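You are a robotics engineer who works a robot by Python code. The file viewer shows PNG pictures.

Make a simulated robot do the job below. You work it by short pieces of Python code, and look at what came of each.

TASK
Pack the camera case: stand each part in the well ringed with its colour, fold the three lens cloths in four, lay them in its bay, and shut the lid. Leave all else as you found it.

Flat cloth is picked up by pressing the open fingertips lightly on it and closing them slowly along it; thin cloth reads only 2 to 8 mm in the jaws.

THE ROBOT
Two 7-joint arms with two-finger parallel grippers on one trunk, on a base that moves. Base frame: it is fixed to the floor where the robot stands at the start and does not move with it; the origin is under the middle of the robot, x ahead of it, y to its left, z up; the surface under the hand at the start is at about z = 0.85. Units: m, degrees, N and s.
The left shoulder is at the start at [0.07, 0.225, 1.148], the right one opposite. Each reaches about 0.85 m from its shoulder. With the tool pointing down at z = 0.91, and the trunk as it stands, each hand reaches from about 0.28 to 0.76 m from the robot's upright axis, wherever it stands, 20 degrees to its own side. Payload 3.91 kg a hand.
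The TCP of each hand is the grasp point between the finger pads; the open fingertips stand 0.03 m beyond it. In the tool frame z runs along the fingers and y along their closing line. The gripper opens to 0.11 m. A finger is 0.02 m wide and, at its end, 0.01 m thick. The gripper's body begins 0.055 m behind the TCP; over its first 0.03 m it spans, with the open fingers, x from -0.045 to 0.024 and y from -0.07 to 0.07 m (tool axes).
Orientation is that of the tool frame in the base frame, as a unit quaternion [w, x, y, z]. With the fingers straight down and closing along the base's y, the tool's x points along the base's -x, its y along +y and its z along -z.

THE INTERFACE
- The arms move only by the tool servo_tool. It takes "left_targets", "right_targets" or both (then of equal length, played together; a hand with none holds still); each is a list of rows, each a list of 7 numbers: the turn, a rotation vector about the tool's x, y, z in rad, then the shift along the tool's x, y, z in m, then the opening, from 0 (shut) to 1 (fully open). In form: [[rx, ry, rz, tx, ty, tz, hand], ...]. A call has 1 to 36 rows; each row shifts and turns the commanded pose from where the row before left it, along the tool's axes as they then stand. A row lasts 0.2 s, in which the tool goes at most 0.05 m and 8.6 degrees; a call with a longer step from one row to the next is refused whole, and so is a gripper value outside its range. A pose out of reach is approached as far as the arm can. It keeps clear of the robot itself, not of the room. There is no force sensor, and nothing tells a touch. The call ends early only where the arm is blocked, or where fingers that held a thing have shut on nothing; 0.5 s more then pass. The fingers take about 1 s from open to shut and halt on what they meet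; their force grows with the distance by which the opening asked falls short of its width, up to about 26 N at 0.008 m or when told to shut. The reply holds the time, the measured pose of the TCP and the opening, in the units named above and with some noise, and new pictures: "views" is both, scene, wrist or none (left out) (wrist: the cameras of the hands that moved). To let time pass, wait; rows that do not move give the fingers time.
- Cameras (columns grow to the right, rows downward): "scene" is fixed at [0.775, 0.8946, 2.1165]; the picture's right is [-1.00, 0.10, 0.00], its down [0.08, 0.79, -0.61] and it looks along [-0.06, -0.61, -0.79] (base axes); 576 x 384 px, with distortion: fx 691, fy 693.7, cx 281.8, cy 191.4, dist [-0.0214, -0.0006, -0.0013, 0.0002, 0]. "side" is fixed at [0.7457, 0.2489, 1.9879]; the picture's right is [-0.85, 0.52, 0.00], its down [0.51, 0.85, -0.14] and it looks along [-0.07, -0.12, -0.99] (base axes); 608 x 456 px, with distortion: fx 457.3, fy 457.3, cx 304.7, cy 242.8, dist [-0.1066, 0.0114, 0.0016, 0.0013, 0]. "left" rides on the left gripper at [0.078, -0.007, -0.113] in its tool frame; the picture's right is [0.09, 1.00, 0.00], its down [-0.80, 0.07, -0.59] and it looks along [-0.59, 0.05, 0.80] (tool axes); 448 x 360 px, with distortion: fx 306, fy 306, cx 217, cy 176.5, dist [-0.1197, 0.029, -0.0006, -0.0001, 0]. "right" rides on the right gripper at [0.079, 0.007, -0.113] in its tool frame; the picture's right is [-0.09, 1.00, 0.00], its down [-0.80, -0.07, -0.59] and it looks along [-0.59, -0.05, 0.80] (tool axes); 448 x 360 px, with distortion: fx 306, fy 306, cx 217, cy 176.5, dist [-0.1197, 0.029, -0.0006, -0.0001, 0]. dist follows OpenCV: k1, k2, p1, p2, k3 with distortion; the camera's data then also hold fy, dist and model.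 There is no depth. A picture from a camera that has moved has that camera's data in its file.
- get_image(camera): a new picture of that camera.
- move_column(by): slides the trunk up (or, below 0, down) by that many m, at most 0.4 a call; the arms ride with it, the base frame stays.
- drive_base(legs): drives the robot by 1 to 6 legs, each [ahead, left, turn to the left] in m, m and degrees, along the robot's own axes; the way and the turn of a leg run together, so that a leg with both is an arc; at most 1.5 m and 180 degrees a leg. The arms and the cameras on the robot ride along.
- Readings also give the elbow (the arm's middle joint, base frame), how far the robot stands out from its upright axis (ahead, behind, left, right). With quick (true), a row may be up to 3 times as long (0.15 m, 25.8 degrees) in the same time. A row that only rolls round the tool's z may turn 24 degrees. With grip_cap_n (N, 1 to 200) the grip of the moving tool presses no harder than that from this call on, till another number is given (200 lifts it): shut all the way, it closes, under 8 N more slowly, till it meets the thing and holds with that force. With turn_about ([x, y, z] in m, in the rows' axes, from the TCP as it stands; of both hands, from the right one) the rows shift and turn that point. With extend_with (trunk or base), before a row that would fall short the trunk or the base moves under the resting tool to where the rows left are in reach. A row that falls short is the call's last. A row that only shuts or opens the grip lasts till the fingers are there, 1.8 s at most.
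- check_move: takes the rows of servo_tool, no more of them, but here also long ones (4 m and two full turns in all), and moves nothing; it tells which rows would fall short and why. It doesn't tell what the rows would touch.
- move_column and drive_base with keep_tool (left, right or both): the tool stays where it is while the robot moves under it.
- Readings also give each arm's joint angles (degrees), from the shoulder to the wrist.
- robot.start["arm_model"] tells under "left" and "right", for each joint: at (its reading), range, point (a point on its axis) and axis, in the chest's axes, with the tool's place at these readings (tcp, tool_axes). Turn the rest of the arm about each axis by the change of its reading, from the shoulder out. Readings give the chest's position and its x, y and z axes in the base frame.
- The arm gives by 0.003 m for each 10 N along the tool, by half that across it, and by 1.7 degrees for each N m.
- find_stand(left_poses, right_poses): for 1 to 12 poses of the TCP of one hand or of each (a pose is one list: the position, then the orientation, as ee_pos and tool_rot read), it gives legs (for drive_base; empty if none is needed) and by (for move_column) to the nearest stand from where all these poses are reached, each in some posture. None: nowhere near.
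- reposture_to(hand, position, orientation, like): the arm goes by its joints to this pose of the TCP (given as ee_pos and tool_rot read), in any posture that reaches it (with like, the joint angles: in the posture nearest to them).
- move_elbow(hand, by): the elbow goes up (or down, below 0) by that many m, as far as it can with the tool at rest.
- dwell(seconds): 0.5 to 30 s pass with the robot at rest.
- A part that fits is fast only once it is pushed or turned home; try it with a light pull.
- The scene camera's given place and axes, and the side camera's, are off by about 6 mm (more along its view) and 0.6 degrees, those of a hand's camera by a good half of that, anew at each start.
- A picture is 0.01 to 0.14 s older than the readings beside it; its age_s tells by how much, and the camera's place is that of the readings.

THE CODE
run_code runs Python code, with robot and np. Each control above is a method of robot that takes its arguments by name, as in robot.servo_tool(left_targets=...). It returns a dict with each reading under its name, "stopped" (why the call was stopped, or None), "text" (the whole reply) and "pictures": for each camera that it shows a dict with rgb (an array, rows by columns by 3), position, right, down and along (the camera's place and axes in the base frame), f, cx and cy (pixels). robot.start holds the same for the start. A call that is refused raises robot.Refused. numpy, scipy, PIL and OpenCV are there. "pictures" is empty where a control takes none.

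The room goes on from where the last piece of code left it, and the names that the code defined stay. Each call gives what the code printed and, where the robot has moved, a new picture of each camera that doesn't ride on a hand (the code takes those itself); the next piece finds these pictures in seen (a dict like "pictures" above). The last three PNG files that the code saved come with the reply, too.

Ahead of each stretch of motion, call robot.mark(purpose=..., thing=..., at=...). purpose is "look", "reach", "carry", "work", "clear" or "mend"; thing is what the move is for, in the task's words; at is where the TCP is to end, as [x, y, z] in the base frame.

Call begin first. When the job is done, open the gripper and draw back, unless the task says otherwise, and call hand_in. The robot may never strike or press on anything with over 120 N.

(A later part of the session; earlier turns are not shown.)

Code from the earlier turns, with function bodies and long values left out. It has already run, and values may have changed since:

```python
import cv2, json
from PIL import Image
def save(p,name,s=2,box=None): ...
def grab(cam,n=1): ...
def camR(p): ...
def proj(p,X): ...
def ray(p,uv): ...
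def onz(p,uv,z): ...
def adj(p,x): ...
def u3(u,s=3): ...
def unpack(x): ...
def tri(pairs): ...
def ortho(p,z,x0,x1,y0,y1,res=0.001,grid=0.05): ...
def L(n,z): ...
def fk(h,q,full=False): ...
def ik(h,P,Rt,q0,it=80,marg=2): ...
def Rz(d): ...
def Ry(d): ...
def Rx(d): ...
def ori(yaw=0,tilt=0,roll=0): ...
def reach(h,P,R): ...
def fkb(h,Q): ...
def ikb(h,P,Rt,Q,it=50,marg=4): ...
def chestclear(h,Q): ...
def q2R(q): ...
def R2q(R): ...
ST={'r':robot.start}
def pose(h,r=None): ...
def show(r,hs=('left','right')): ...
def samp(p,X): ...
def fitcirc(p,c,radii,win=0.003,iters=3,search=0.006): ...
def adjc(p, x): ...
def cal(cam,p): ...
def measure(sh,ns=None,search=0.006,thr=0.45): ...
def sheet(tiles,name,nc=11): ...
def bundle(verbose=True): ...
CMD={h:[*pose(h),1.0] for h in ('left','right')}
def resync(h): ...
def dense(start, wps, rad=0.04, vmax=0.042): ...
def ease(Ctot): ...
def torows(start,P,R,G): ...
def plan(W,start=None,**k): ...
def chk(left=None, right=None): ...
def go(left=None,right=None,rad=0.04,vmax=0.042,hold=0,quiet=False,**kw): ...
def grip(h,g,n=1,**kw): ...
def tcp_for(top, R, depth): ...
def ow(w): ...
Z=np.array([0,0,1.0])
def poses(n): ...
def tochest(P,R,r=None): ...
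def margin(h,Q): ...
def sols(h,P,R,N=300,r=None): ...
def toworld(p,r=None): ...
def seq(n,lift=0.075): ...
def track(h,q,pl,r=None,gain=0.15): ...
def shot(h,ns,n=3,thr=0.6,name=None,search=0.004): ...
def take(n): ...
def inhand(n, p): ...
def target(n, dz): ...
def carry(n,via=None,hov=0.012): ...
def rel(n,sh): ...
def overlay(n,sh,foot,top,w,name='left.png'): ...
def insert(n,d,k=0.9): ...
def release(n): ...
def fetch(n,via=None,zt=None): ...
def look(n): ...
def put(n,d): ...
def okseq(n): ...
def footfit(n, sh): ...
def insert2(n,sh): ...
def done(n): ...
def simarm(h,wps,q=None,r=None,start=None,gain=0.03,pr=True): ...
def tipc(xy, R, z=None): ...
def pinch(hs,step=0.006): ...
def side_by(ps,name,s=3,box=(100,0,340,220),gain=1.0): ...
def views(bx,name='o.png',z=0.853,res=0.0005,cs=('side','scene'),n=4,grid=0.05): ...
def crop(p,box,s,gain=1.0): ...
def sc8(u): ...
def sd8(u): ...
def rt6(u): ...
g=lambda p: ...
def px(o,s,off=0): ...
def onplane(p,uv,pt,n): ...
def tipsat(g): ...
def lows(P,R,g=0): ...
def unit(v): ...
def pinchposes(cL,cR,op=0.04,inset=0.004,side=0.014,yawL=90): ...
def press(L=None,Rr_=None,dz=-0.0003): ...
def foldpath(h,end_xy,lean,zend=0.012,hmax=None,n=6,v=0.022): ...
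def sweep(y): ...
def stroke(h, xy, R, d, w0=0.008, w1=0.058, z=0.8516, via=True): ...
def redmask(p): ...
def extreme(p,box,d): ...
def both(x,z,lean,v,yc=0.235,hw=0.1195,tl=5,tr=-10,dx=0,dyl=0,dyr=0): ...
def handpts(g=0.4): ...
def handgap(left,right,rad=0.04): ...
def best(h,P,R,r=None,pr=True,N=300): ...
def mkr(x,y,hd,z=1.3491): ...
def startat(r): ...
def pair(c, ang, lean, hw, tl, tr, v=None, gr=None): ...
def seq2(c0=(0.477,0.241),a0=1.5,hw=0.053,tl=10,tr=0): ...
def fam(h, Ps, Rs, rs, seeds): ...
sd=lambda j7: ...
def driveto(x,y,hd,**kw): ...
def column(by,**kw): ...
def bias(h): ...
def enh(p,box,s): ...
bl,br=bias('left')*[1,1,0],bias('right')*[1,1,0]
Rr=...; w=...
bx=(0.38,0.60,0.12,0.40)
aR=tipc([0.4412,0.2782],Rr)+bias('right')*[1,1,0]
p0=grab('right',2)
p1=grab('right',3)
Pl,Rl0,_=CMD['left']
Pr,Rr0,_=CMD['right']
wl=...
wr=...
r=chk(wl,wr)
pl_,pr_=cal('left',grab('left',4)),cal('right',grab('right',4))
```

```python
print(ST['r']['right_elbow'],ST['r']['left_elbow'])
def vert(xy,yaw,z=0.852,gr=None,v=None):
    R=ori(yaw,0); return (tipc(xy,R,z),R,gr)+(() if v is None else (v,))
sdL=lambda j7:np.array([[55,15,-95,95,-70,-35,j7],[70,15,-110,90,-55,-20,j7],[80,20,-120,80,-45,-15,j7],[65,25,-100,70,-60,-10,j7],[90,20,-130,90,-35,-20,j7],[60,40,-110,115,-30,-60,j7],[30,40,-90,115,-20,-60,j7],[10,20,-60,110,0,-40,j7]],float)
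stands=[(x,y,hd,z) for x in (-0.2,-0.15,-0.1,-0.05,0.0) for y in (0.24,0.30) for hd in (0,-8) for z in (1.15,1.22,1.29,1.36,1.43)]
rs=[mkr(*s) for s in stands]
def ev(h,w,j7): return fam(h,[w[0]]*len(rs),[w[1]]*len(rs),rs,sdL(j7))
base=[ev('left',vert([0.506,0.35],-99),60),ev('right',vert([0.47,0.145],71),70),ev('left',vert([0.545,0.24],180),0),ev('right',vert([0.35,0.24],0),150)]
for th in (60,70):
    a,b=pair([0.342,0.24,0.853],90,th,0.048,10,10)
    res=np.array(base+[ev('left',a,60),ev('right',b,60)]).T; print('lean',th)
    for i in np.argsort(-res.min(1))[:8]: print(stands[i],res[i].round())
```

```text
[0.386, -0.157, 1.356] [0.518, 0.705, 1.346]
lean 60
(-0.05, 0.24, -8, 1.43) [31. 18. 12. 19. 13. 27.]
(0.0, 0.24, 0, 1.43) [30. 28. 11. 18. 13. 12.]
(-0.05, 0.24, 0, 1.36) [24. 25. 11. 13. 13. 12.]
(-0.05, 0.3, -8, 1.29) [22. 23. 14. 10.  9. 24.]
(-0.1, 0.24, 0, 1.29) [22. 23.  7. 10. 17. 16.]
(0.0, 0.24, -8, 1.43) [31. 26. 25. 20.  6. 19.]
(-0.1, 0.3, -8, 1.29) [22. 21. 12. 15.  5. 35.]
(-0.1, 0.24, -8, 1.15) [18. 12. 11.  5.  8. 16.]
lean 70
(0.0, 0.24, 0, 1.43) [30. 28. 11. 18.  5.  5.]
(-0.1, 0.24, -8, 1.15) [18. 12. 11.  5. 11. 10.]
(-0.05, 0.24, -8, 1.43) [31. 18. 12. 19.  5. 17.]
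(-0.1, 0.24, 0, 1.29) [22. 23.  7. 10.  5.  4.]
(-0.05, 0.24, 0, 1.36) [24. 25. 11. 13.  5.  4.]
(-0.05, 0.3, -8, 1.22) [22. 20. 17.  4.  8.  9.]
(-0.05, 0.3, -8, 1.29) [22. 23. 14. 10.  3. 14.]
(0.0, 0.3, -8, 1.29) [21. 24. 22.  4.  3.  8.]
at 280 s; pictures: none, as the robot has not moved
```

```python
def rep(h,w,r,S0,q=None,gain=0.1):
    o,W=simarm(h,w,r=r,start=S0,pr=False,q=q,gain=gain); m=margin(h,o[:,:7])
    print('  ',h,'err',o[:,7].max().round(4),'margin',m[3:].min(0).round(),'elbow y',W[:,3,1].min().round(2),W[:,3,1].max().round(2),'chest',chestclear(h,o[3:,:7]).min().round(3),'end',o[-1,:7].round(),'wrist',W[-1,5].round(3))
    return o,W
for st in [(-0.05,0.25,-4,1.433),(-0.05,0.25,-4,1.36),(-0.08,0.25,-3,1.33)]:
    r=mkr(*st); S0=startat(r); print(st)
    a,b=pair([0.342,0.24,0.853],90,60,0.048,10,10); a2,b2=pair([0.33,0.24,0.92],90,40,0.07,10,10)
    wl=[vert([0.506,0.35],-99),vert([0.52,0.31],-140),vert([0.545,0.24],180),vert([0.53,0.27],190,0.90),a2,a]
    wr=[vert([0.47,0.145],71),vert([0.39,0.17],35),vert([0.35,0.24],0),vert([0.34,0.22],10,0.90),b2,b]
    rep('left',wl,r,S0); rep('right',wr,r,S0)
print(handgap([a2,a],[b2,b])[-3:])
```

```text
(-0.05, 0.25, -4, 1.433)
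   left err 0.2448 margin [ 70.   1.   1.   1.  15.  74. 112.] elbow y 0.32 0.65 chest 0.131 end [  4. -22. -64.   3.  69.  12. -29.] wrist [0.135 0.245 0.867]
   right err 0.0002 margin [92. 30.  1. 36.  9. 54. 38.] elbow y -0.21 -0.02 chest 0.105 end [  44.   13. -145.   77.   65.  -56.   -8.] wrist [0.154 0.154 0.961]
(-0.05, 0.25, -4, 1.36)
   left err 0.0002 margin [ 88.  14.   1.  20.   1.  45. 113.] elbow y 0.38 0.67 chest 0.064 end [  39.   25. -132.   94.   83.  -53.  -37.] wrist [0.154 0.326 0.961]
   right err 0.0002 margin [80. 33.  1. 23.  2. 48. 22.] elbow y -0.21 -0.03 chest 0.07 end [  51.   17. -145.   94.   76.  -59.  -24.] wrist [0.154 0.154 0.961]
(-0.08, 0.25, -3, 1.33)
   left err 0.0023 margin [ 86.   6.   1.  14.   3.  45. 112.] elbow y 0.35 0.67 chest 0.073 end [  56.   20. -145.   99.   81.  -65.  -27.] wrist [0.154 0.326 0.961]
   right err 0.0002 margin [79. 33.  1. 22.  1. 48. 22.] elbow y -0.2 -0.03 chest 0.081 end [  59.   19. -145.   99.   71.  -63.  -20.] wrist [0.154 0.154 0.961]
[0.053 0.042 0.037]
at 280 s; pictures: none, as the robot has not moved
```

```python
for st in [(-0.05,0.24,0,1.433),(-0.05,0.24,0,1.33),(-0.12,0.24,0,1.28),(-0.18,0.24,0,1.2)]:
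    r=mkr(*st)
    for th,sp in ((55,10),(60,4),(65,10)):
        a,b=pair([0.342,0.24,0.853],90,th,0.048,sp,sp)
        Q,m,cc,W=best('left',a[0],a[1],r=r,N=200); 
        k=(Q[:,2]<0); o=np.argsort(Q[k,2]); print(st,th,sp)
        for i in o[::max(1,len(o)//5)]: print('    ',Q[k][i].round(),m[k][i].round(),cc[k][i].round(3),W[k][i,3].round(2))
```

```text
(-0.05, 0.24, 0, 1.433) 55 10
     [  48.   16. -146.   83.   59.  -60.   -1.] 1.0 0.124 [0.23 0.53 1.23]
     [  25.   27. -112.   83.   58.  -40.  -29.] 26.0 0.127 [0.13 0.58 1.18]
     [ -5.  25. -68.  86.  43. -19. -55.] 41.0 0.12 [0.   0.57 1.15]
     [-25.   9. -35.  89.  24.  -7. -78.] 32.0 0.094 [-0.09  0.5   1.16]
     [ -34.  -15.   -8.   90.   -1.   -3. -104.] 8.0 0.069 [-0.13  0.38  1.18]
(-0.05, 0.24, 0, 1.433) 60 4
     [  42.   11. -145.   75.   70.  -66.  -12.] 2.0 0.119 [0.21 0.51 1.2 ]
     [  20.   21. -110.   75.   69.  -40.  -36.] 15.0 0.124 [0.11 0.55 1.16]
     [  9.  22. -93.  77.  64. -29. -46.] 20.0 0.124 [0.07 0.55 1.15]
     [ -8.  18. -66.  80.  52. -13. -61.] 32.0 0.114 [-0.01  0.54  1.14]
     [-29.  -3. -27.  84.  23.   4. -90.] 20.0 0.085 [-0.11  0.44  1.16]
     [ -35.  -22.   -4.   85.   -1.    7. -112.] 1.0 0.068 [-0.12  0.35  1.19]
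(-0.05, 0.24, 0, 1.433) 65 10
     [  38.   12. -146.   70.   76.  -56.  -14.] 1.0 0.133 [0.19 0.51 1.19]
     [  25.   20. -121.   71.   72.  -37.  -28.] 12.0 0.137 [0.13 0.55 1.17]
     [ 12.  23. -99.  73.  65. -23. -39.] 19.0 0.137 [0.08 0.56 1.16]
     [  3.  23. -83.  75.  58. -13. -47.] 26.0 0.134 [0.04 0.56 1.15]
     [-17.  15. -51.  79.  39.   3. -67.] 38.0 0.117 [-0.05  0.53  1.15]
     [ -33.  -17.   -3.   83.   -9.   12. -109.] 6.0 0.083 [-0.12  0.37  1.18]
(-0.05, 0.24, 0, 1.33) 55 10
     [  57.   21. -145.  105.   76.  -65.  -24.] 2.0 0.096 [0.25 0.56 1.16]
     [  30.   35. -111.  107.   67.  -48.  -45.] 17.0 0.091 [0.14 0.62 1.11]
     [ 12.  37. -90. 108.  59. -39. -55.] 25.0 0.084 [0.07 0.63 1.08]
     [-19.  26. -53. 110.  40. -26. -74.] 34.0 0.071 [-0.06  0.58  1.06]
     [ -46.  -22.  -11.  112.   -2.  -16. -113.] 1.0 0.002 [-0.16  0.35  1.12]
     [ -46.  -22.  -11.  112.   -2.  -16. -113.] 1.0 0.002 [-0.16  0.35  1.12]
(-0.05, 0.24, 0, 1.33) 60 4
     [  74.    6. -146.  108.  -21.  -91.   77.] 1.0 0.079 [0.3  0.48 1.23]
     [  28.   27. -113.   99.   83.  -48.  -56.] 1.0 0.088 [0.14 0.58 1.08]
     [  9.  29. -90. 102.  71. -36. -65.] 13.0 0.089 [0.06 0.59 1.06]
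     [-21.  19. -54. 105.  49. -18. -82.] 35.0 0.065 [-0.07  0.54  1.06]
     [ -46.  -21.  -16.  108.    6.   -5. -114.] 2.0 0.006 [-0.17  0.35  1.12]
(-0.05, 0.24, 0, 1.33) 65 10
     [  69.   -1. -146.  101.  -63.  -96.  119.] 1.0 0.084 [0.29 0.45 1.21]
     [  63.    1. -140.   97.  -83. -100.  133.] 1.0 0.091 [0.28 0.46 1.18]
     [  21.   32. -106.   99.   74.  -33.  -53.] 10.0 0.107 [0.11 0.61 1.08]
     [ -6.  31. -72. 103.  56. -18. -66.] 28.0 0.1 [-0.    0.6   1.06]
     [-39.   2. -26. 106.  15.  -2. -95.] 25.0 0.042 [-0.15  0.46  1.09]
     [ -46.  -22.   -7.  107.  -10.   -1. -113.] 1.0 0.016 [-0.17  0.35  1.12]
(-0.12, 0.24, 0, 1.28) 55 10
     [  82.   23. -146.  113.   28.  -69.   22.] 1.0 0.106 [0.22 0.57 1.23]
     [  79.   26. -144.  113.   34.  -68.   14.] 3.0 0.103 [0.22 0.58 1.21]
     [  40.   40. -104.  111.   48.  -54.  -35.] 33.0 0.082 [0.1  0.64 1.09]
     [  1.  32. -61. 112.  39. -42. -64.] 32.0 0.066 [-0.04  0.61  1.02]
     [ -32.  -12.  -19.  114.   11.  -29. -106.] 11.0 0.011 [-0.19  0.39  1.02]
(-0.12, 0.24, 0, 1.28) 60 4
     [  83.   15. -146.  111.   12.  -81.   42.] 1.0 0.105 [0.24 0.53 1.23]
     [  84.   12. -141.  111.  -19.  -81.   69.] 6.0 0.107 [0.24 0.51 1.24]
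     [ 28.  32. -97. 106.  68. -51. -58.] 16.0 0.084 [0.07 0.6  1.05]
     [ -5.  22. -58. 108.  51. -33. -79.] 33.0 0.062 [-0.06  0.56  1.  ]
     [ -32.  -11.  -24.  111.   21.  -19. -109.] 12.0 0.015 [-0.19  0.39  1.02]
     [ -36.  -22.  -18.  111.   12.  -17. -117.] 1.0 0.002 [-0.2   0.34  1.04]
(-0.12, 0.24, 0, 1.28) 65 10
     [  65.   20. -146.  103.   79.  -65.  -25.] 1.0 0.113 [0.2  0.56 1.15]
     [  38.   35. -111.  105.   67.  -45.  -46.] 17.0 0.096 [0.1  0.62 1.07]
     [  3.  33. -69. 107.  50. -29. -65.] 34.0 0.081 [-0.03  0.61  1.02]
     [-16.  21. -46. 109.  35. -21. -79.] 35.0 0.071 [-0.11  0.55  1.  ]
     [ -32.   -5.  -22.  110.   11.  -14. -100.] 18.0 0.029 [-0.19  0.43  1.02]
     [ -37.  -22.  -10.  110.   -4.  -14. -112.] 1.0 0.012 [-0.2   0.35  1.05]
(-0.18, 0.24, 0, 1.2) 55 10
     [ 109.   10. -146.  117.  -25.  -58.   84.] 1.0 0.146 [0.18 0.5  1.28]
     [  71.   43. -112.  118.    3.  -63.   13.] 26.0 0.144 [0.11 0.65 1.12]
     [ 32.  43. -75. 117.  21. -60. -31.] 27.0 0.111 [0.02 0.65 1.01]
     [  8.  30. -51. 117.  27. -55. -61.] 27.0 0.085 [-0.06  0.6   0.94]
     [ -15.   -5.  -25.  117.   23.  -46. -103.] 18.0 -0.001 [-0.17  0.43  0.91]
     [ -21.  -22.  -18.  117.   18.  -43. -119.] 1.0 -0.02 [-0.19  0.34  0.94]
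(-0.18, 0.24, 0, 1.2) 60 4
     [ 108.   -7. -146.  112.  -54.  -58.  121.] 1.0 0.13 [0.18 0.41 1.28]
     [  82.   32. -125.  116.    1.  -74.   28.] 22.0 0.135 [0.15 0.61 1.15]
     [ 47.  37. -99. 113.  51. -66. -42.] 31.0 0.099 [0.07 0.63 1.03]
     [  6.  22. -56. 113.  50. -48. -82.] 31.0 0.05 [-0.07  0.56  0.92]
     [ -20.  -15.  -26.  115.   29.  -33. -116.] 8.0 -0.009 [-0.19  0.38  0.92]
     [ -23.  -22.  -22.  115.   25.  -31. -122.] 1.0 -0.018 [-0.2   0.34  0.94]
(-0.18, 0.24, 0, 1.2) 65 10
     [  91.   24. -146.  115.   33.  -70.   17.] 1.0 0.131 [0.17 0.57 1.19]
     [  76.   33. -133.  114.   48.  -65.  -11.] 14.0 0.116 [0.14 0.61 1.13]
     [ 37.  40. -91. 113.  49. -51. -46.] 31.0 0.091 [0.04 0.64 1.01]
     [  5.  29. -55. 114.  39. -40. -70.] 30.0 0.076 [-0.08  0.59  0.93]
     [ -25.  -19.  -16.  116.    8.  -29. -112.] 4.0 -0.004 [-0.21  0.36  0.94]
     [ -26.  -22.  -15.  116.    6.  -29. -114.] 1.0 -0.009 [-0.21  0.35  0.94]
at 280 s; pictures: none, as the robot has not moved
```

```python
robot.mark(purpose='mend',thing='red lens cloth',at=[0.47,0.16,0.89])
driveto(-0.06,0.255,-3); column(-0.06)
print(CMD['left'][0],CMD['right'][0],ST['r']['right_elbow'])
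S=views((0.32,0.62,0.08,0.42),'b.png',res=0.0005,n=6)
```

```text
base [-0.0653, 0.2606, -3.0] None t 282.8
chest [-0.0573, 0.2572, 1.3744] None [-0.869, 0.071]
[0.2506 0.3749 0.9215] [0.2056 0.0699 0.9208] [0.177, -0.198, 1.296]
at 284 s; pictures: scene, side, b.png
```

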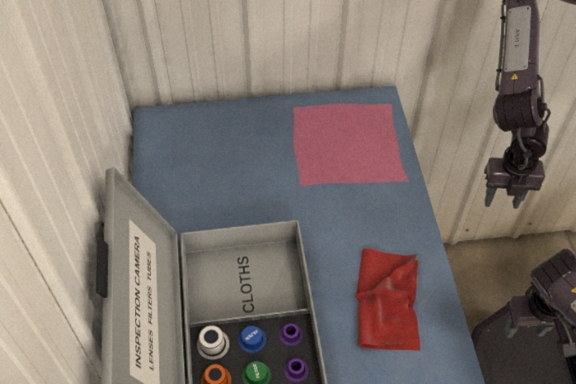

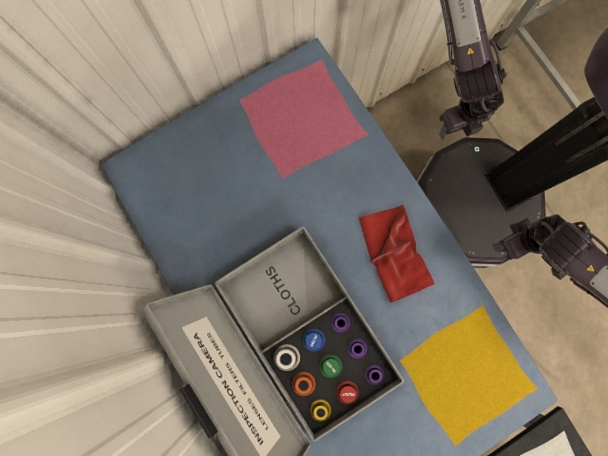

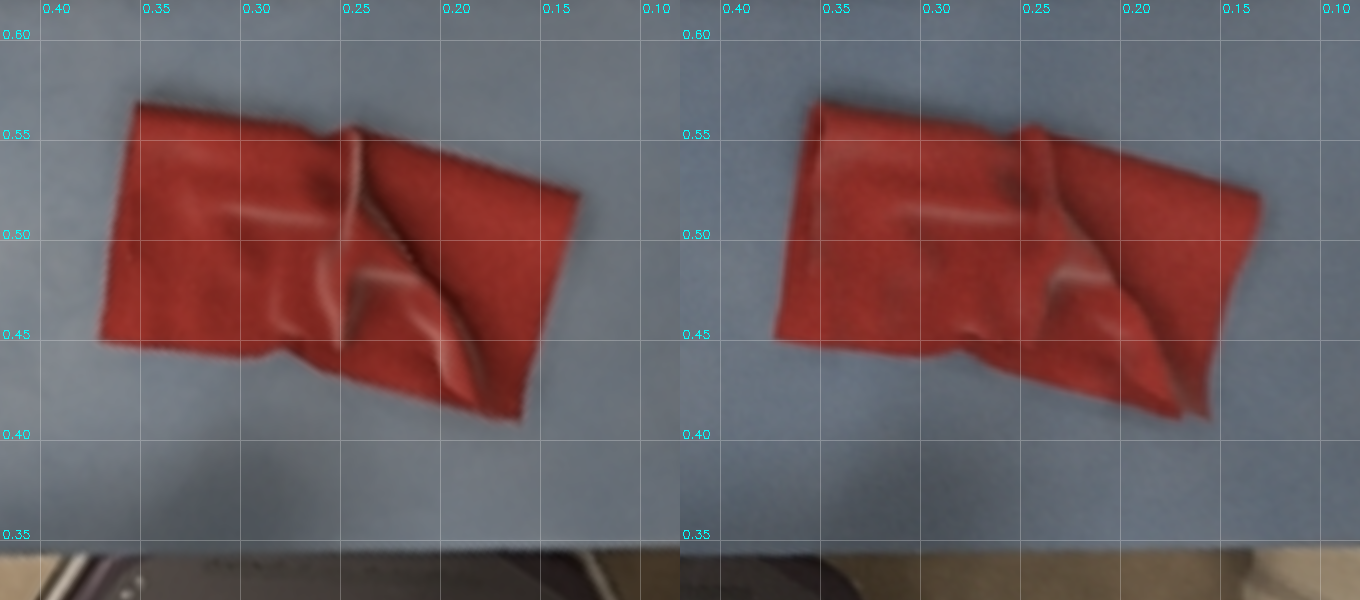

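```python
cL0=np.array([0.508,0.338]); cR0=np.array([0.470,0.160])
wl=[(np.array([0.42,0.355,0.925]),ori(-96,0),ow(0.07)),vert(cL0,-97,0.872,v=0.03),vert(cL0,-97,0.857,v=0.01),vert(cL0,-97,0.8512,v=0.004)]
wr=[(np.array([0.38,0.13,0.925]),ori(77,0),ow(0.062)),vert(cR0,76,0.878,v=0.03),vert(cR0,76,0.857,v=0.01),vert(cR0,76,0.8512,v=0.004)]
e=unit(cL0-cR0); cL1=cL0+e*0.012; cR1=cR0-e*0.020
r=chk(wl+[vert(cL1,-100,0.8512)],wr+[vert(cR1,80,0.8512)]); assert 'every' in r['text']
robot.mark(purpose='mend',thing='red lens cloth',at=[0.47,0.16,0.881])
go(left=wl,right=wr,rad=0.02)
p0=[grab(h,2) for h in ('left','right')]
go(left=[vert(cL1,-100,0.8512,v=0.004)],right=[vert(cR1,80,0.8512,v=0.004)])
p1=[grab(h,2) for h in ('left','right')]
Image.fromarray(np.vstack([np.hstack([cv2.resize(g(p)[:250],None,fx=1.6,fy=1.6,interpolation=cv2.INTER_CUBIC) for p in pp]) for pp in (p0,p1)])).save('a.png')
S=views((0.32,0.62,0.08,0.42),'b.png',res=0.0005,n=4)
```

```text
check: every row is in reach
 left n=12 t=286.8 at [0.5089 0.3386 0.882 ] err mm [0.9 0.6 0.8] deg [0.  0.2 0.2] w 0.0699 q [72.1, 10.0, -106.7, 47.1, -63.5, -0.1, 35.8]
 right n=12 t=286.8 at [0.4709 0.1604 0.8819] err mm [0.9 0.4 0.7] deg [-0.1  0.1  0.4] w 0.0623 q [71.6, 8.8, -106.0, 53.7, -64.3, -4.1, 57.4]
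 left n=7 t=288.5 at [0.5114 0.3491 0.8819] err mm [ 0.9 -0.6  0.7] deg [ 0.2 -0.   0.2] w 0.0699 q [72.5, 11.2, -107.6, 47.8, -63.0, 0.4, 32.6]
 right n=7 t=288.5 at [0.467  0.142  0.8819] err mm [1.2 1.6 0.7] deg [ 0.2 -0.  -0.1] w 0.0623 q [72.1, 12.6, -106.6, 57.9, -63.3, -4.4, 54.0]
at 289 s; pictures: scene, side, a.png, b.png
```

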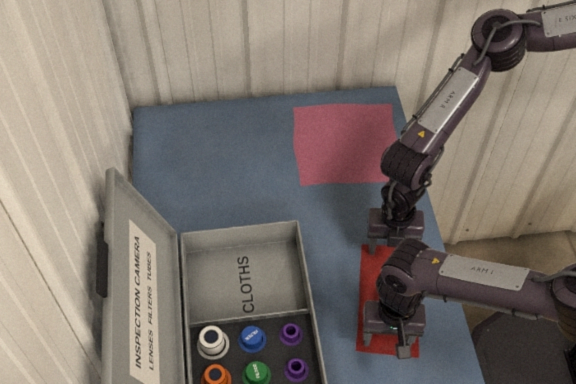

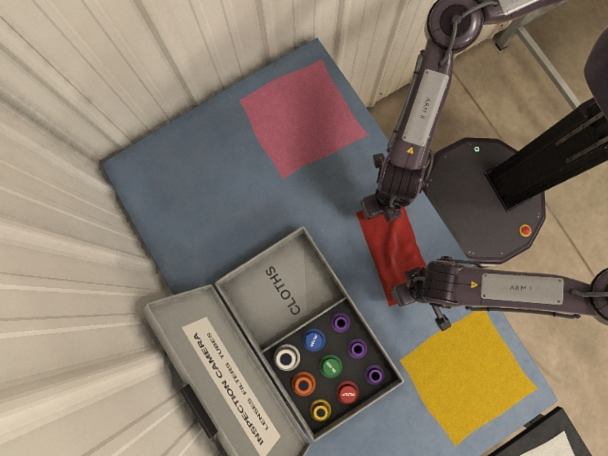

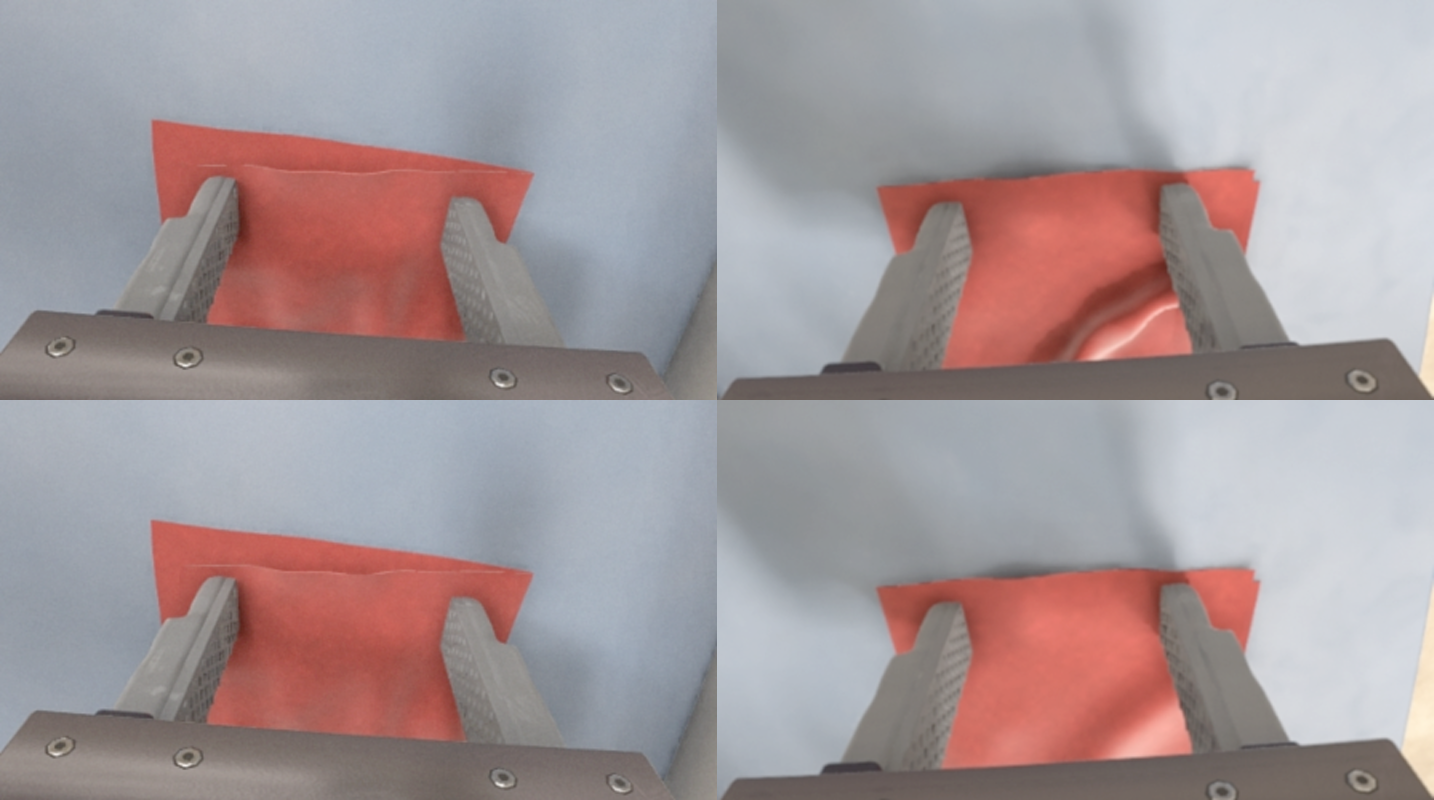

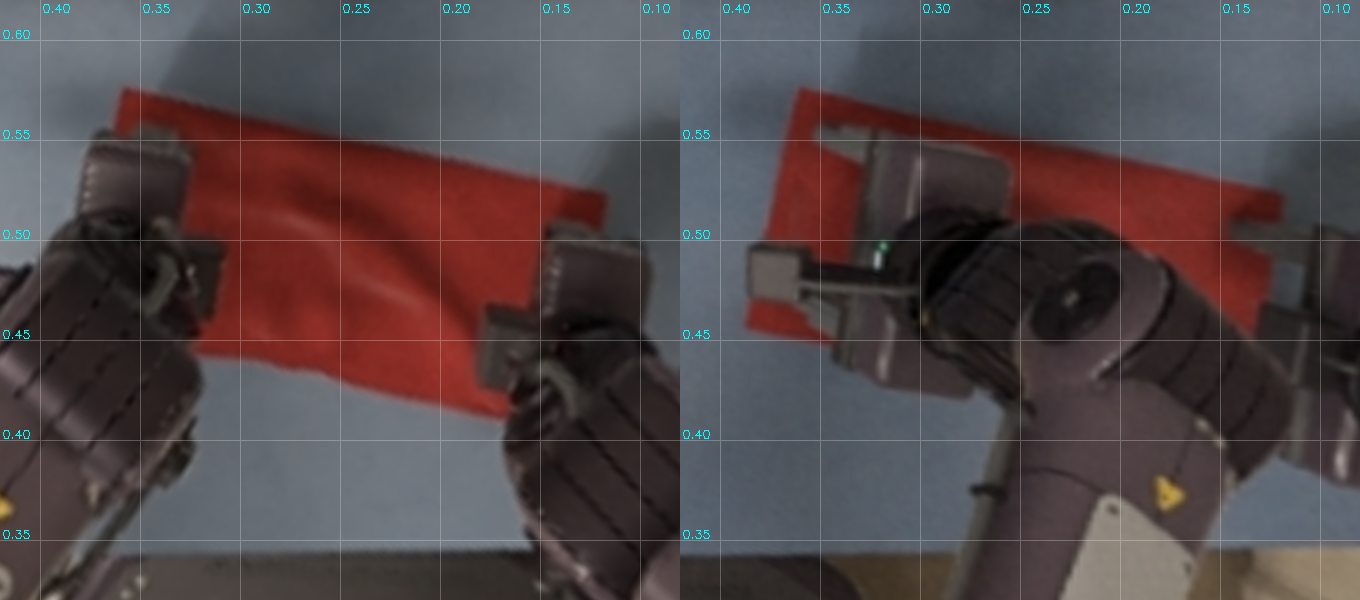

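```python
pr_=cal('right',grab('right',5)); pl_=cal('left',grab('left',5))
Image.fromarray(np.hstack([ortho(dict(pl_,rgb=g(pl_)),0.851,0.32,0.60,0.26,0.42,0.0003,0.02),ortho(dict(pr_,rgb=g(pr_)),0.851,0.32,0.60,0.02,0.22,0.0003,0.02)])).save('o.png')
print(pose('right')[0],pose('left')[0])
```

```text
[0.467  0.142  0.8819] [0.5114 0.3491 0.8819]
at 289 s; pictures: o.png
```

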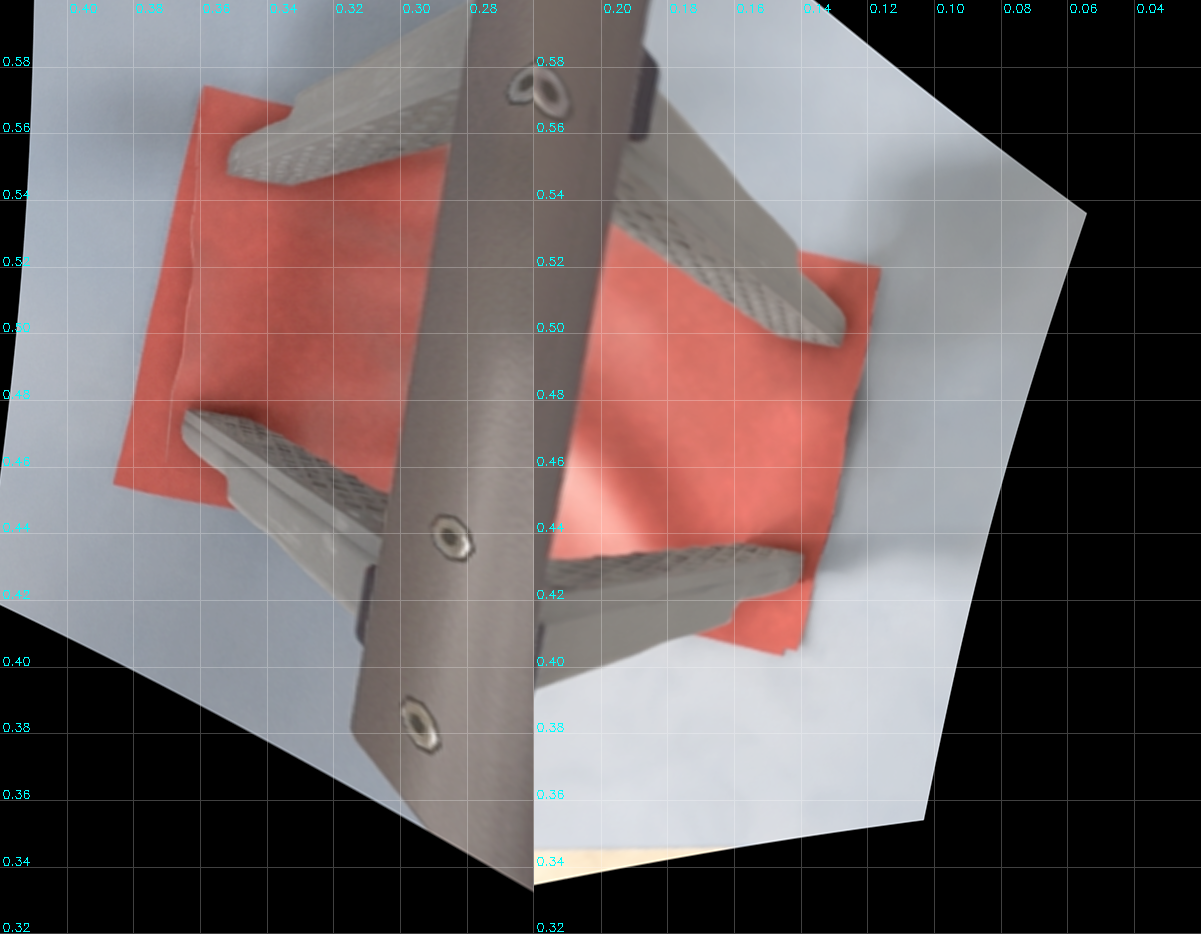

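```python
def rigid(h,c0,c1,a,v=0.02,dz=0):
    P,R,_=CMD[h]; A=Rz(a); p=A@np.r_[P[:2]-c0,0]; return (np.r_[c1+p[:2],P[2]+dz],A@R,None,v)
m0=np.array([0.4625,0.1285]); ax=(Rz(-12.3)@np.array([0,1,0.]))[:2]; c0=m0+ax*0.122
path=[(c0+(np.array([0.466,0.24])-c0)*s,-77.7*s,0.02) for s in np.linspace(0,1,7)[1:]]+[(np.array([0.3265+0.122,0.24]),-77.7,0.008)]
wl=[rigid('left',c0,c,a,v) for c,a,v in path]; wr=[rigid('right',c0,c,a,v) for c,a,v in path]
print(wl[-1][0],wr[-1][0]); r=chk(wl,wr); simarm('right',wr); simarm('left',wl); assert 'every' in r['text']
robot.mark(purpose='work',thing='red lens cloth',at=[float(v) for v in wr[-1][0]])
go(left=wl,right=wr,rad=0.01)
pr_=cal('right',grab('right',4)); pl_=cal('left',grab('left',4))
Image.fromarray(np.hstack([cv2.resize(g(p)[:250],None,fx=1.6,fy=1.6,interpolation=cv2.INTER_CUBIC) for p in (pl_,pr_)])).save('a.png')
Image.fromarray(np.hstack([ortho(dict(p,rgb=g(p)),0.851,0.29,0.60,0.15,0.33,0.0004,0.02) for p in (pl_,pr_)])).save('o.png')
```

```text
[0.5529 0.2402 0.8812] [0.3389 0.2393 0.8812]
check: left hand would fall short: row 6 (row 6: joint 4 at its end (1 is at the shoulder); short by 0.025 m and 12.0 degrees; another posture of the arm reaches the last pose; with extend_with the robot looks for a place from which the rows are in reach)
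right err 0.0 margin [99. 34. 41. 57.  9. 85. 25.] elbow y -0.058 -0.022 wrist y 0.137 chest 0.188 end [ 57.  12. -90.  77. -75. -30. 147.] elbow [ 0.2454 -0.0261  1.2093]
left err 0.0349 margin [ 97.   4.   1.   7.  22.  74. 144.] elbow y 0.353 0.492 wrist y 0.226 chest 0.253 end [  69.  -19. -146.   12.  -50.   40.  -27.] elbow [0.2712 0.3528 1.2592]
Traceback (most recent call last):
  File "code109", line 6, in <module>
    print(wl[-1][0],wr[-1][0]); r=chk(wl,wr); simarm('right',wr); simarm('left',wl); assert 'every' in r['text']
                                                                                            ^^^^^^^^^^^^^^^^^^^^
AssertionError
at 289 s; pictures: scene, side
```

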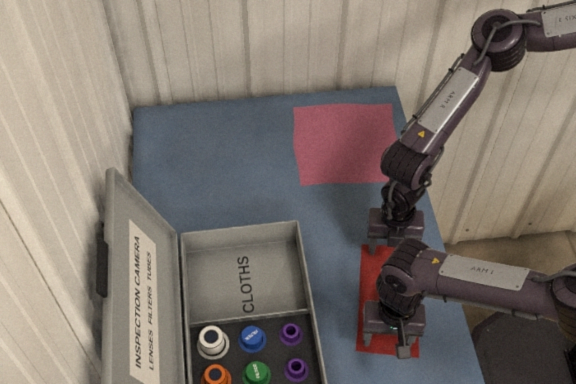

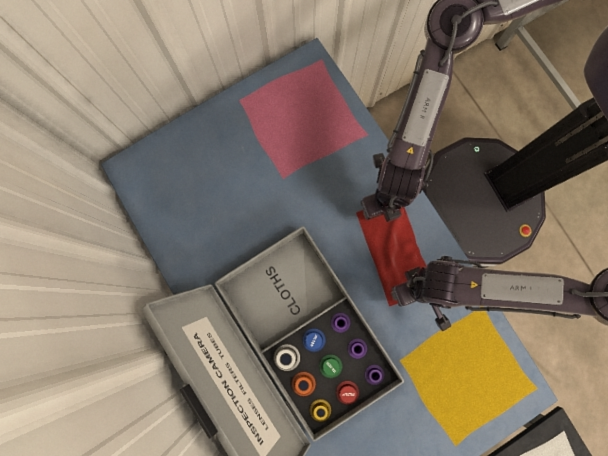

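```python
for yc in (0.265,0.28,0.295):
    path=[(c0+(np.array([0.453,yc])-c0)*min(1,s*1.15),-77.7*s,0.02) for s in np.linspace(0,1,7)[1:]]+[(np.array([0.3265+0.122,yc]),-77.7,0.006)]
    wl=[rigid('left',c0,c,a,v) for c,a,v in path]; wr=[rigid('right',c0,c,a,v) for c,a,v in path]
    r=chk(wl,wr); o,_=simarm('left',wl)
    if 'every' in r['text'] and o[:,3].min()>20: break
assert 'every' in r['text']; print(yc); simarm('right',wr)
robot.mark(purpose='work',thing='red lens cloth',at=[float(v) for v in wr[-1][0]])
go(left=wl,right=wr,rad=0.01)
pr_=cal('right',grab('right',4)); pl_=cal('left',grab('left',4))
Image.fromarray(np.hstack([cv2.resize(g(p)[:250],None,fx=1.6,fy=1.6,interpolation=cv2.INTER_CUBIC) for p in (pl_,pr_)])).save('a.png')
Image.fromarray(np.hstack([ortho(dict(p,rgb=g(p)),0.851,0.29,0.60,0.18,0.38,0.0004,0.02) for p in (pl_,pr_)])).save('o.png')
```

```text
check: every row is in reach
left err 0.014 margin [ 97.   3.   1.   1.  22.  74. 137.] elbow y 0.351 0.494 wrist y 0.243 chest 0.251 end [  68.  -18. -146.    9.  -52.   40.  -32.] elbow [0.27   0.3578 1.2517]
check: every row is in reach
left err 0.0102 margin [ 97.   6.   1.   6.  22.  74. 139.] elbow y 0.364 0.495 wrist y 0.255 chest 0.258 end [  68.  -17. -146.    9.  -52.   40.  -33.] elbow [0.2722 0.3638 1.2506]
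check: every row is in reach
left err 0.003 margin [ 97.   8.   1.  10.  22.  76. 140.] elbow y 0.376 0.496 wrist y 0.27 chest 0.264 end [  70.  -14. -146.   15.  -50.   39.  -31.] elbow [0.283  0.3787 1.2607]
0.295
right err 0.0 margin [99. 24. 41. 57.  8. 84. 25.] elbow y -0.044 0.028 wrist y 0.14 chest 0.187 end [ 56.   1. -90.  68. -76. -31. 147.] elbow [0.2493 0.0268 1.2067]
 left n=13 t=293.5 at [0.5551 0.295  0.8819] err mm [ 2.2 -0.2  0.7] deg [-0.   0.1 -0. ] w 0.0699 q [53.5, -5.2, -26.4, 20.0, -45.3, -64.3, -112.0]
 right n=13 t=293.5 at [0.3405 0.2953 0.8818] err mm [1.6 1.  0.6] deg [ 0.  -0.1  0.1] w 0.0623 q [56.5, 1.8, -89.8, 68.9, -75.5, -30.9, 147.7]
at 294 s; pictures: scene, side, a.png, o.png
```

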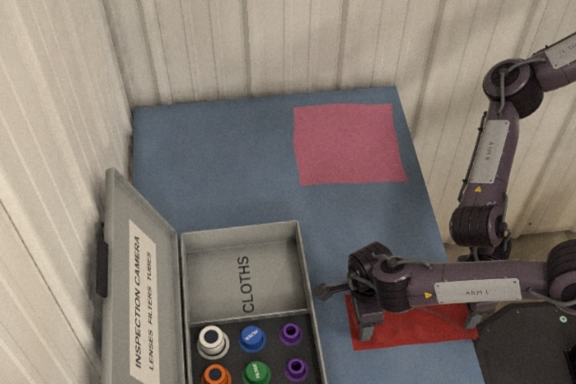

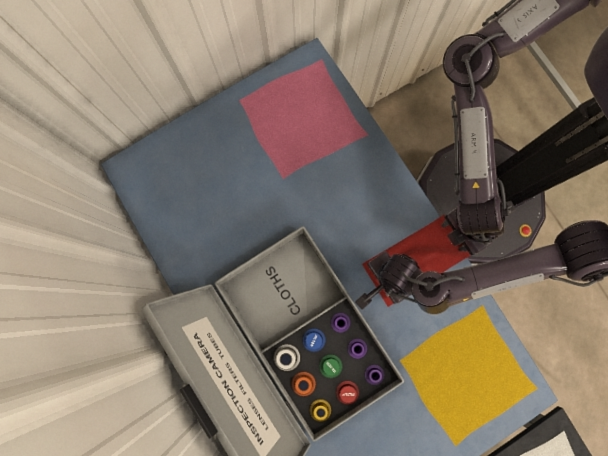

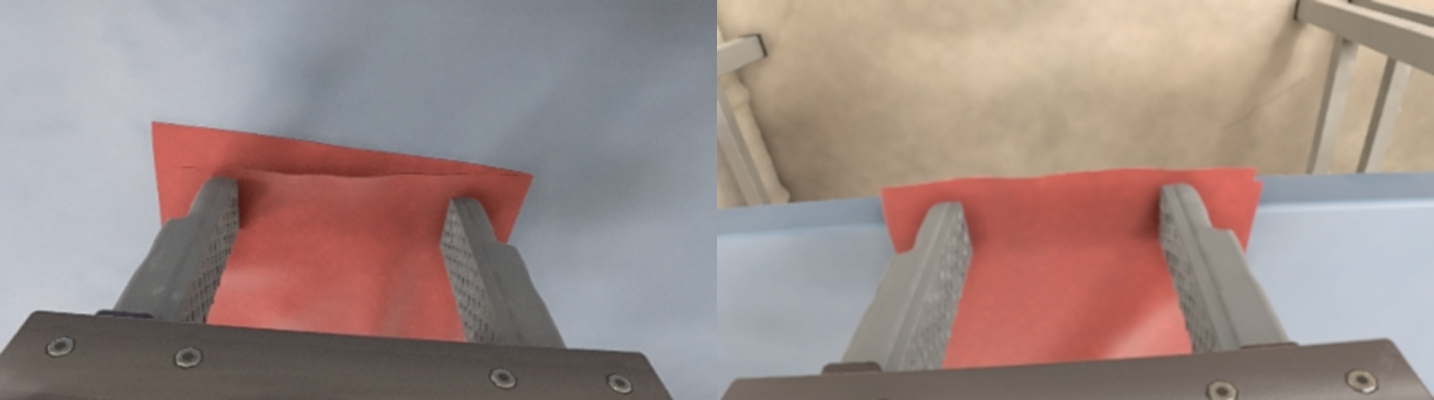

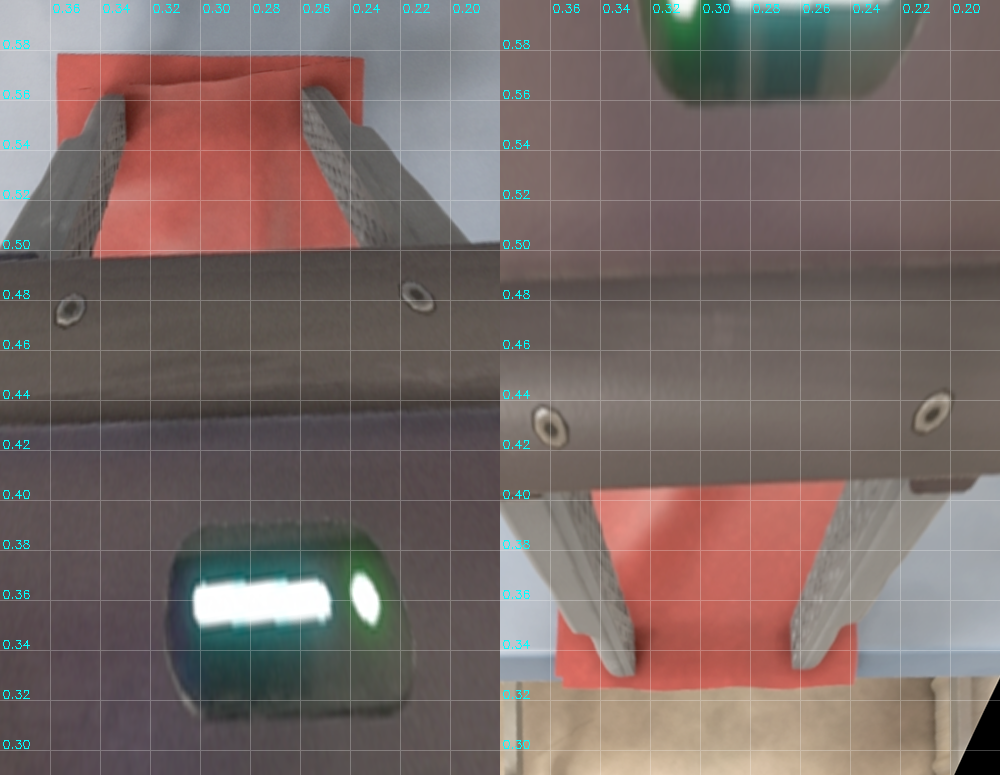

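```python
EX=0.3375
def ovposes(yc,hw=0.048,th=60,sp=10,op=0.06):
    pre=pair([EX-0.032,yc,0.856],90,th,hw+0.003,sp,sp,0.025,ow(op)); at=pair([EX,yc,0.853],90,th,hw,sp,sp,0.012,ow(op)); return pre,at
pre,at=ovposes(0.2965)
Pl,Pr=CMD['left'][0],CMD['right'][0]
m=pair([0.31,0.2965,0.90],90,42,0.085,8,8)
wl=[(Pl+[-0.004,0,0],None,None,0.004),(Pl+[-0.008,0,0.025],None,None,0.015),([0.44,0.385,0.945],Ry(-12)@ori(-135,3),ow(0.06)),m[0],pre[0]]
wr=[(Pr+[-0.004,0,0],None,None,0.004),(Pr+[-0.006,0,0.025],None,None,0.015),([0.31,0.235,0.935],Ry(-12)@ori(45,3),ow(0.06)),m[1],pre[1]]
print(handgap(wl+[at[0]],wr+[at[1]],0.02)); r=chk(wl+[at[0]],wr+[at[1]])
for h,w in (('left',wl+[at[0]]),('right',wr+[at[1]])): rep(h,w,ST['r'],CMD)
print(ST['r']['left_elbow'],ST['r']['right_elbow'])
```

```text
[0.118 0.117 0.115 0.107 0.1   0.096 0.096 0.098 0.103 0.109 0.106 0.102 0.098 0.097 0.096 0.096 0.097 0.093 0.07  0.047 0.04  0.038 0.037]
check: right hand would fall short: row 5, 6 (row 5: joint 3 at its end (1 is at the shoulder); short by 0.027 m and 8.0 degrees; another posture of the arm reaches the last pose; with extend_with the robot looks for a place from which the rows are in reach)
   left err 0.0001 margin [43. 19. 93. 21.  4. 22. 81.] elbow y 0.43 0.67 chest 0.062 end [-18.  31. -53. 101.  42. -14. -63.] wrist [0.15  0.383 0.961]
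   right err 0.0193 margin [89. 11.  1. 30.  4. 29. 24.] elbow y -0.07 0.09 chest 0.066 end [  70.   -7. -146.   95.  -36.  -85.   93.] wrist [0.145 0.224 0.973]
[0.268, 0.429, 1.211] [0.248, 0.027, 1.209]
at 294 s; pictures: scene, side
```

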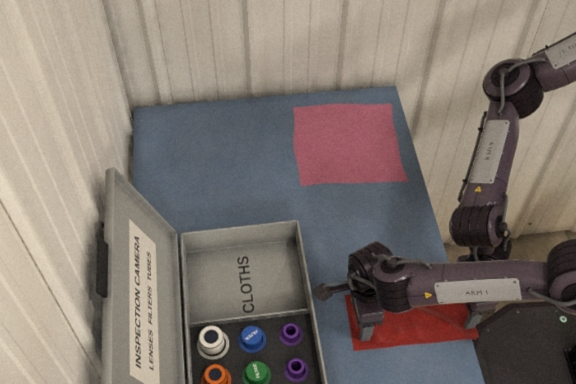

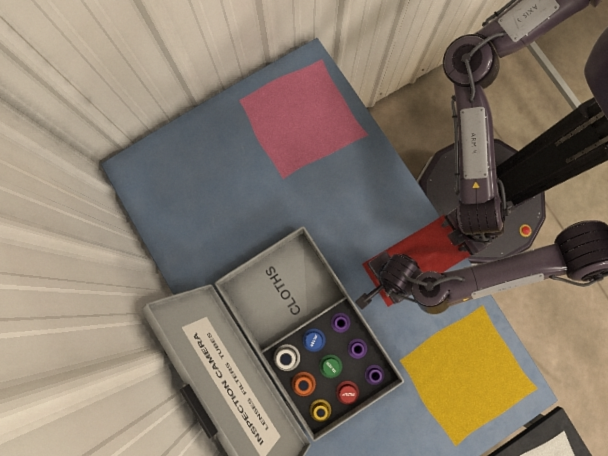

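```python
ok=[]
for t1,l1,t2,l2,hw2 in [(15,10,25,40,0.09),(20,5,30,35,0.10),(20,0,35,25,0.11),(25,0,40,30,0.12),(10,0,30,15,0.12)]:
    m2=pair([0.31,0.2965,0.90],90,l2,hw2,8,t2)[1]
    wr=[(Pr+[-0.004,0,0],None,None,0.004),(Pr+[-0.006,0,0.025],None,None,0.015),([0.31,0.22,0.935],Ry(-l1)@ori(50,t1),ow(0.06)),m2,pre[1]]
    print((t1,l1,t2,l2)); r=chk(right=wr+[at[1]]); rep('right',wr+[at[1]],ST['r'],CMD)
    if 'every' in r['text']: ok.append(wr)
```

```text
(15, 10, 25, 40)
check: every row is in reach
   right err 0.0003 margin [94. 29.  2. 26.  1. 51. 24.] elbow y -0.15 0.03 chest 0.089 end [  45.   13. -138.   87.   72.  -60.  -25.] wrist [0.15  0.21  0.961]
(20, 5, 30, 35)
check: every row is in reach
   right err 0.0001 margin [104.  29.  13.  26.   4.  60.  25.] elbow y -0.19 0.03 chest 0.091 end [  39.   17. -128.   87.   70.  -53.  -32.] wrist [0.15  0.21  0.961]
(20, 0, 35, 25)
check: every row is in reach
   right err 0.0001 margin [99. 30. 22. 28.  6. 66. 25.] elbow y -0.21 0.03 chest 0.091 end [  33.   20. -120.   87.   69.  -47.  -38.] wrist [0.15  0.21  0.961]
(25, 0, 40, 30)
check: every row is in reach
   right err 0.0001 margin [96. 30. 26. 27.  7. 69. 25.] elbow y -0.22 0.03 chest 0.095 end [  30.   21. -116.   88.   67.  -45.  -40.] wrist [0.15  0.21  0.961]
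(10, 0, 30, 15)
check: every row is in reach
   right err 0.0001 margin [103.  29.  16.  28.   5.  62.  26.] elbow y -0.2 0.03 chest 0.085 end [  37.   18. -125.   87.   70.  -51.  -34.] wrist [0.15  0.21  0.961]
at 294 s; pictures: scene, side
```

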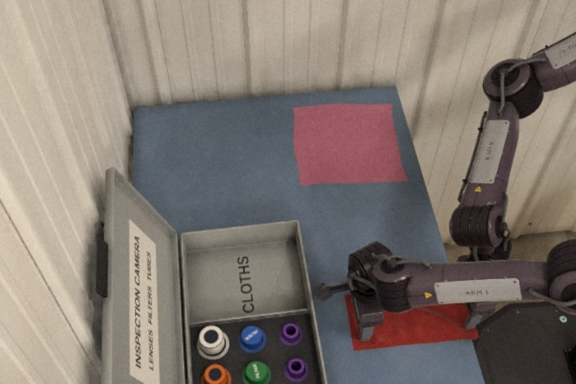

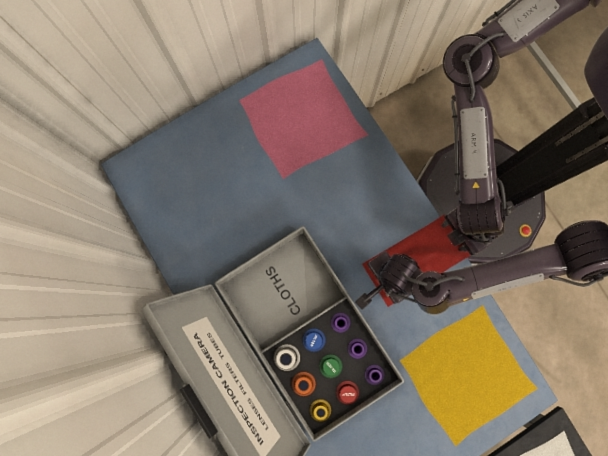

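```python
wr=ok[1]
print(handgap(wl+[at[0]],wr+[at[1]],0.02).min()); r=chk(wl+[at[0]],wr+[at[1]]); assert 'every' in r['text']
# clearance of both hands from the table top on the way
def tablegap(h,w,rad=0.02):
    P,R,G=plan({h:w},rad=rad,vmax=0.01)[h]; out=[]
    for p,Rm,g_ in zip(P,R,G):
        A=p+handpts(g_)@Rm.T; d=np.maximum(np.maximum(0.341-A[:,0],0)**2+np.maximum(A[:,2]-0.8502,0)**2+np.maximum(0.82-A[:,2],0)**2,0)**0.5; out.append(d.min())
    return np.round(out,3)
print(tablegap('left',wl)); print(tablegap('right',wr))
robot.mark(purpose='reach',thing='red lens cloth',at=[float(v) for v in at[1][0]])
go(left=wl,right=wr,rad=0.02)
pr_=cal('right',grab('right',4)); pl_=cal('left',grab('left',4))
Image.fromarray(np.hstack([cv2.resize(g(p)[:260],None,fx=1.7,fy=1.7,interpolation=cv2.INTER_CUBIC) for p in (pl_,pr_)])).save('a.png')
```

```text
0.037
check: every row is in reach
[0.001 0.01  0.024 0.028 0.031 0.033 0.035 0.037 0.04  0.042 0.044 0.046 0.048 0.051 0.053 0.055 0.056 0.054 0.052 0.049 0.046 0.044 0.041 0.038
 0.036 0.035 0.035 0.038 0.042 0.046 0.051 0.054 0.052 0.042 0.036]
[0.001 0.01  0.024 0.03  0.033 0.036 0.039 0.042 0.046 0.05  0.052 0.054 0.056 0.057 0.059 0.06  0.061 0.059 0.055 0.05  0.044 0.038 0.036]
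 left n=22 t=298.8 at [0.2791 0.353  0.8703] err mm [-0.8  0.3 -0.5] deg [0.2 0.2 0.1] w 0.0598 q [-24.7, 30.6, -51.1, 103.7, 43.2, -10.7, -67.0]
 right n=22 t=298.8 at [0.2801 0.241  0.8706] err mm [ 0.2  0.7 -0.2] deg [-0.1  0.4 -0.1] w 0.0593 q [30.5, 19.7, -122.3, 89.6, 75.8, -46.9, -43.0]
at 299 s; pictures: scene, side, a.png
```

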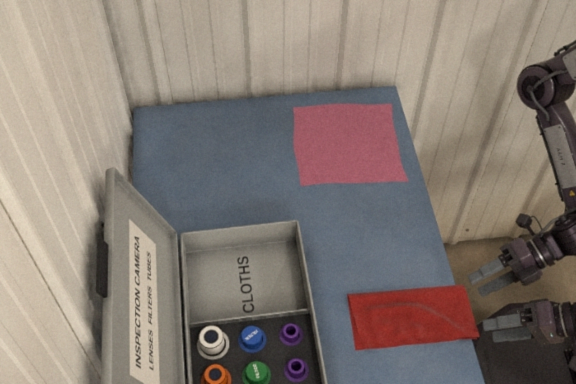

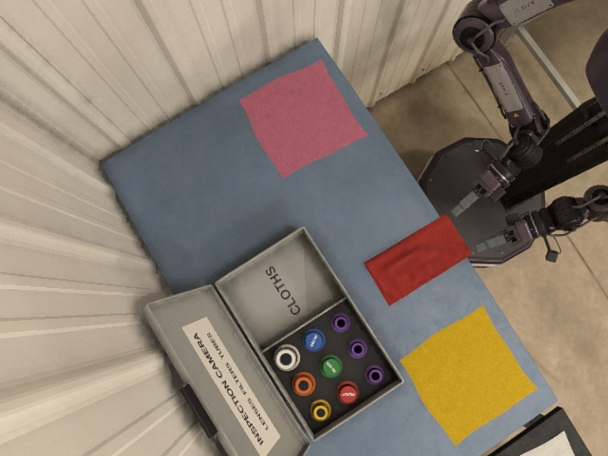

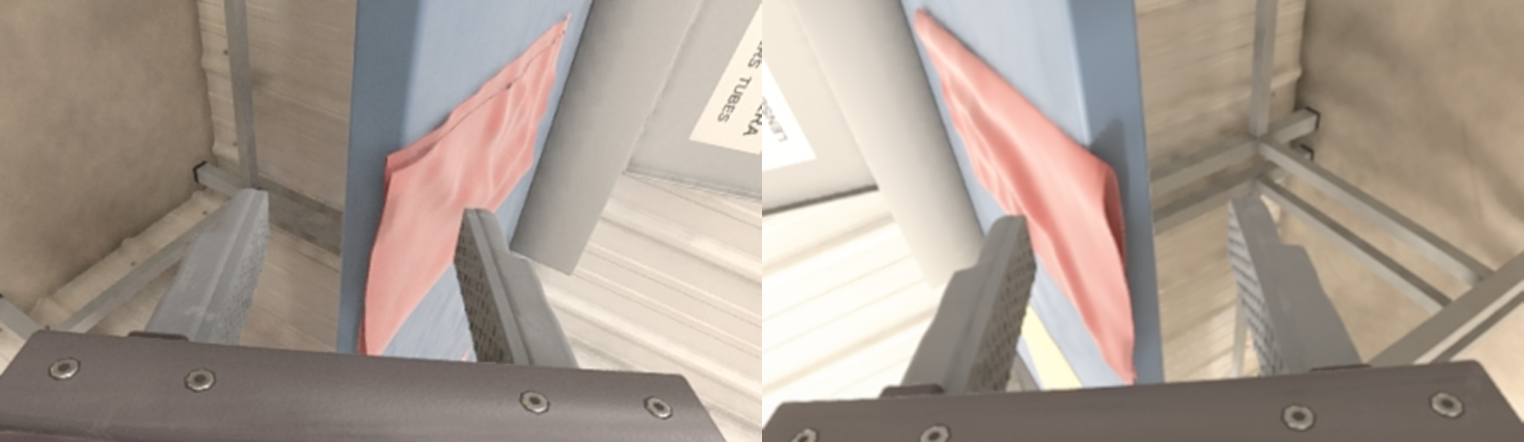

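```python
def overlay(p,pts,box,s,cols=None):
    im=crop(dict(rgb=g(p)),box,s).copy()
    for i,P in enumerate(pts):
        uv=(proj(p,np.atleast_2d(P))-[box[0],box[1]]+0.5)*s-0.5
        for u in uv: cv2.circle(im,tuple(int(round(x)) for x in u),2,[(0,255,0),(0,0,255),(255,255,0),(0,255,255),(255,0,255)][i%5],-1)
    return im
ys=np.arange(0.16,0.44,0.01)
E1=np.c_[np.full_like(ys,0.341),ys,np.full_like(ys,0.850)]; E2=E1-[0,0,0.03]
ye=np.arange(0.237,0.357,0.0119); C=np.c_[np.full_like(ye,0.321),ye,np.full_like(ye,0.851)]
Image.fromarray(np.hstack([overlay(pl_,[E1,E2,C],(170,50,310,220),5),overlay(pr_,[E1,E2,C],(130,50,270,220),5)])).save('a.png')
S=views((0.28,0.62,0.18,0.42),'b.png',res=0.0004,n=6,grid=0.02,z=0.85)
```

```text
at 299 s; pictures: a.png, b.png
```

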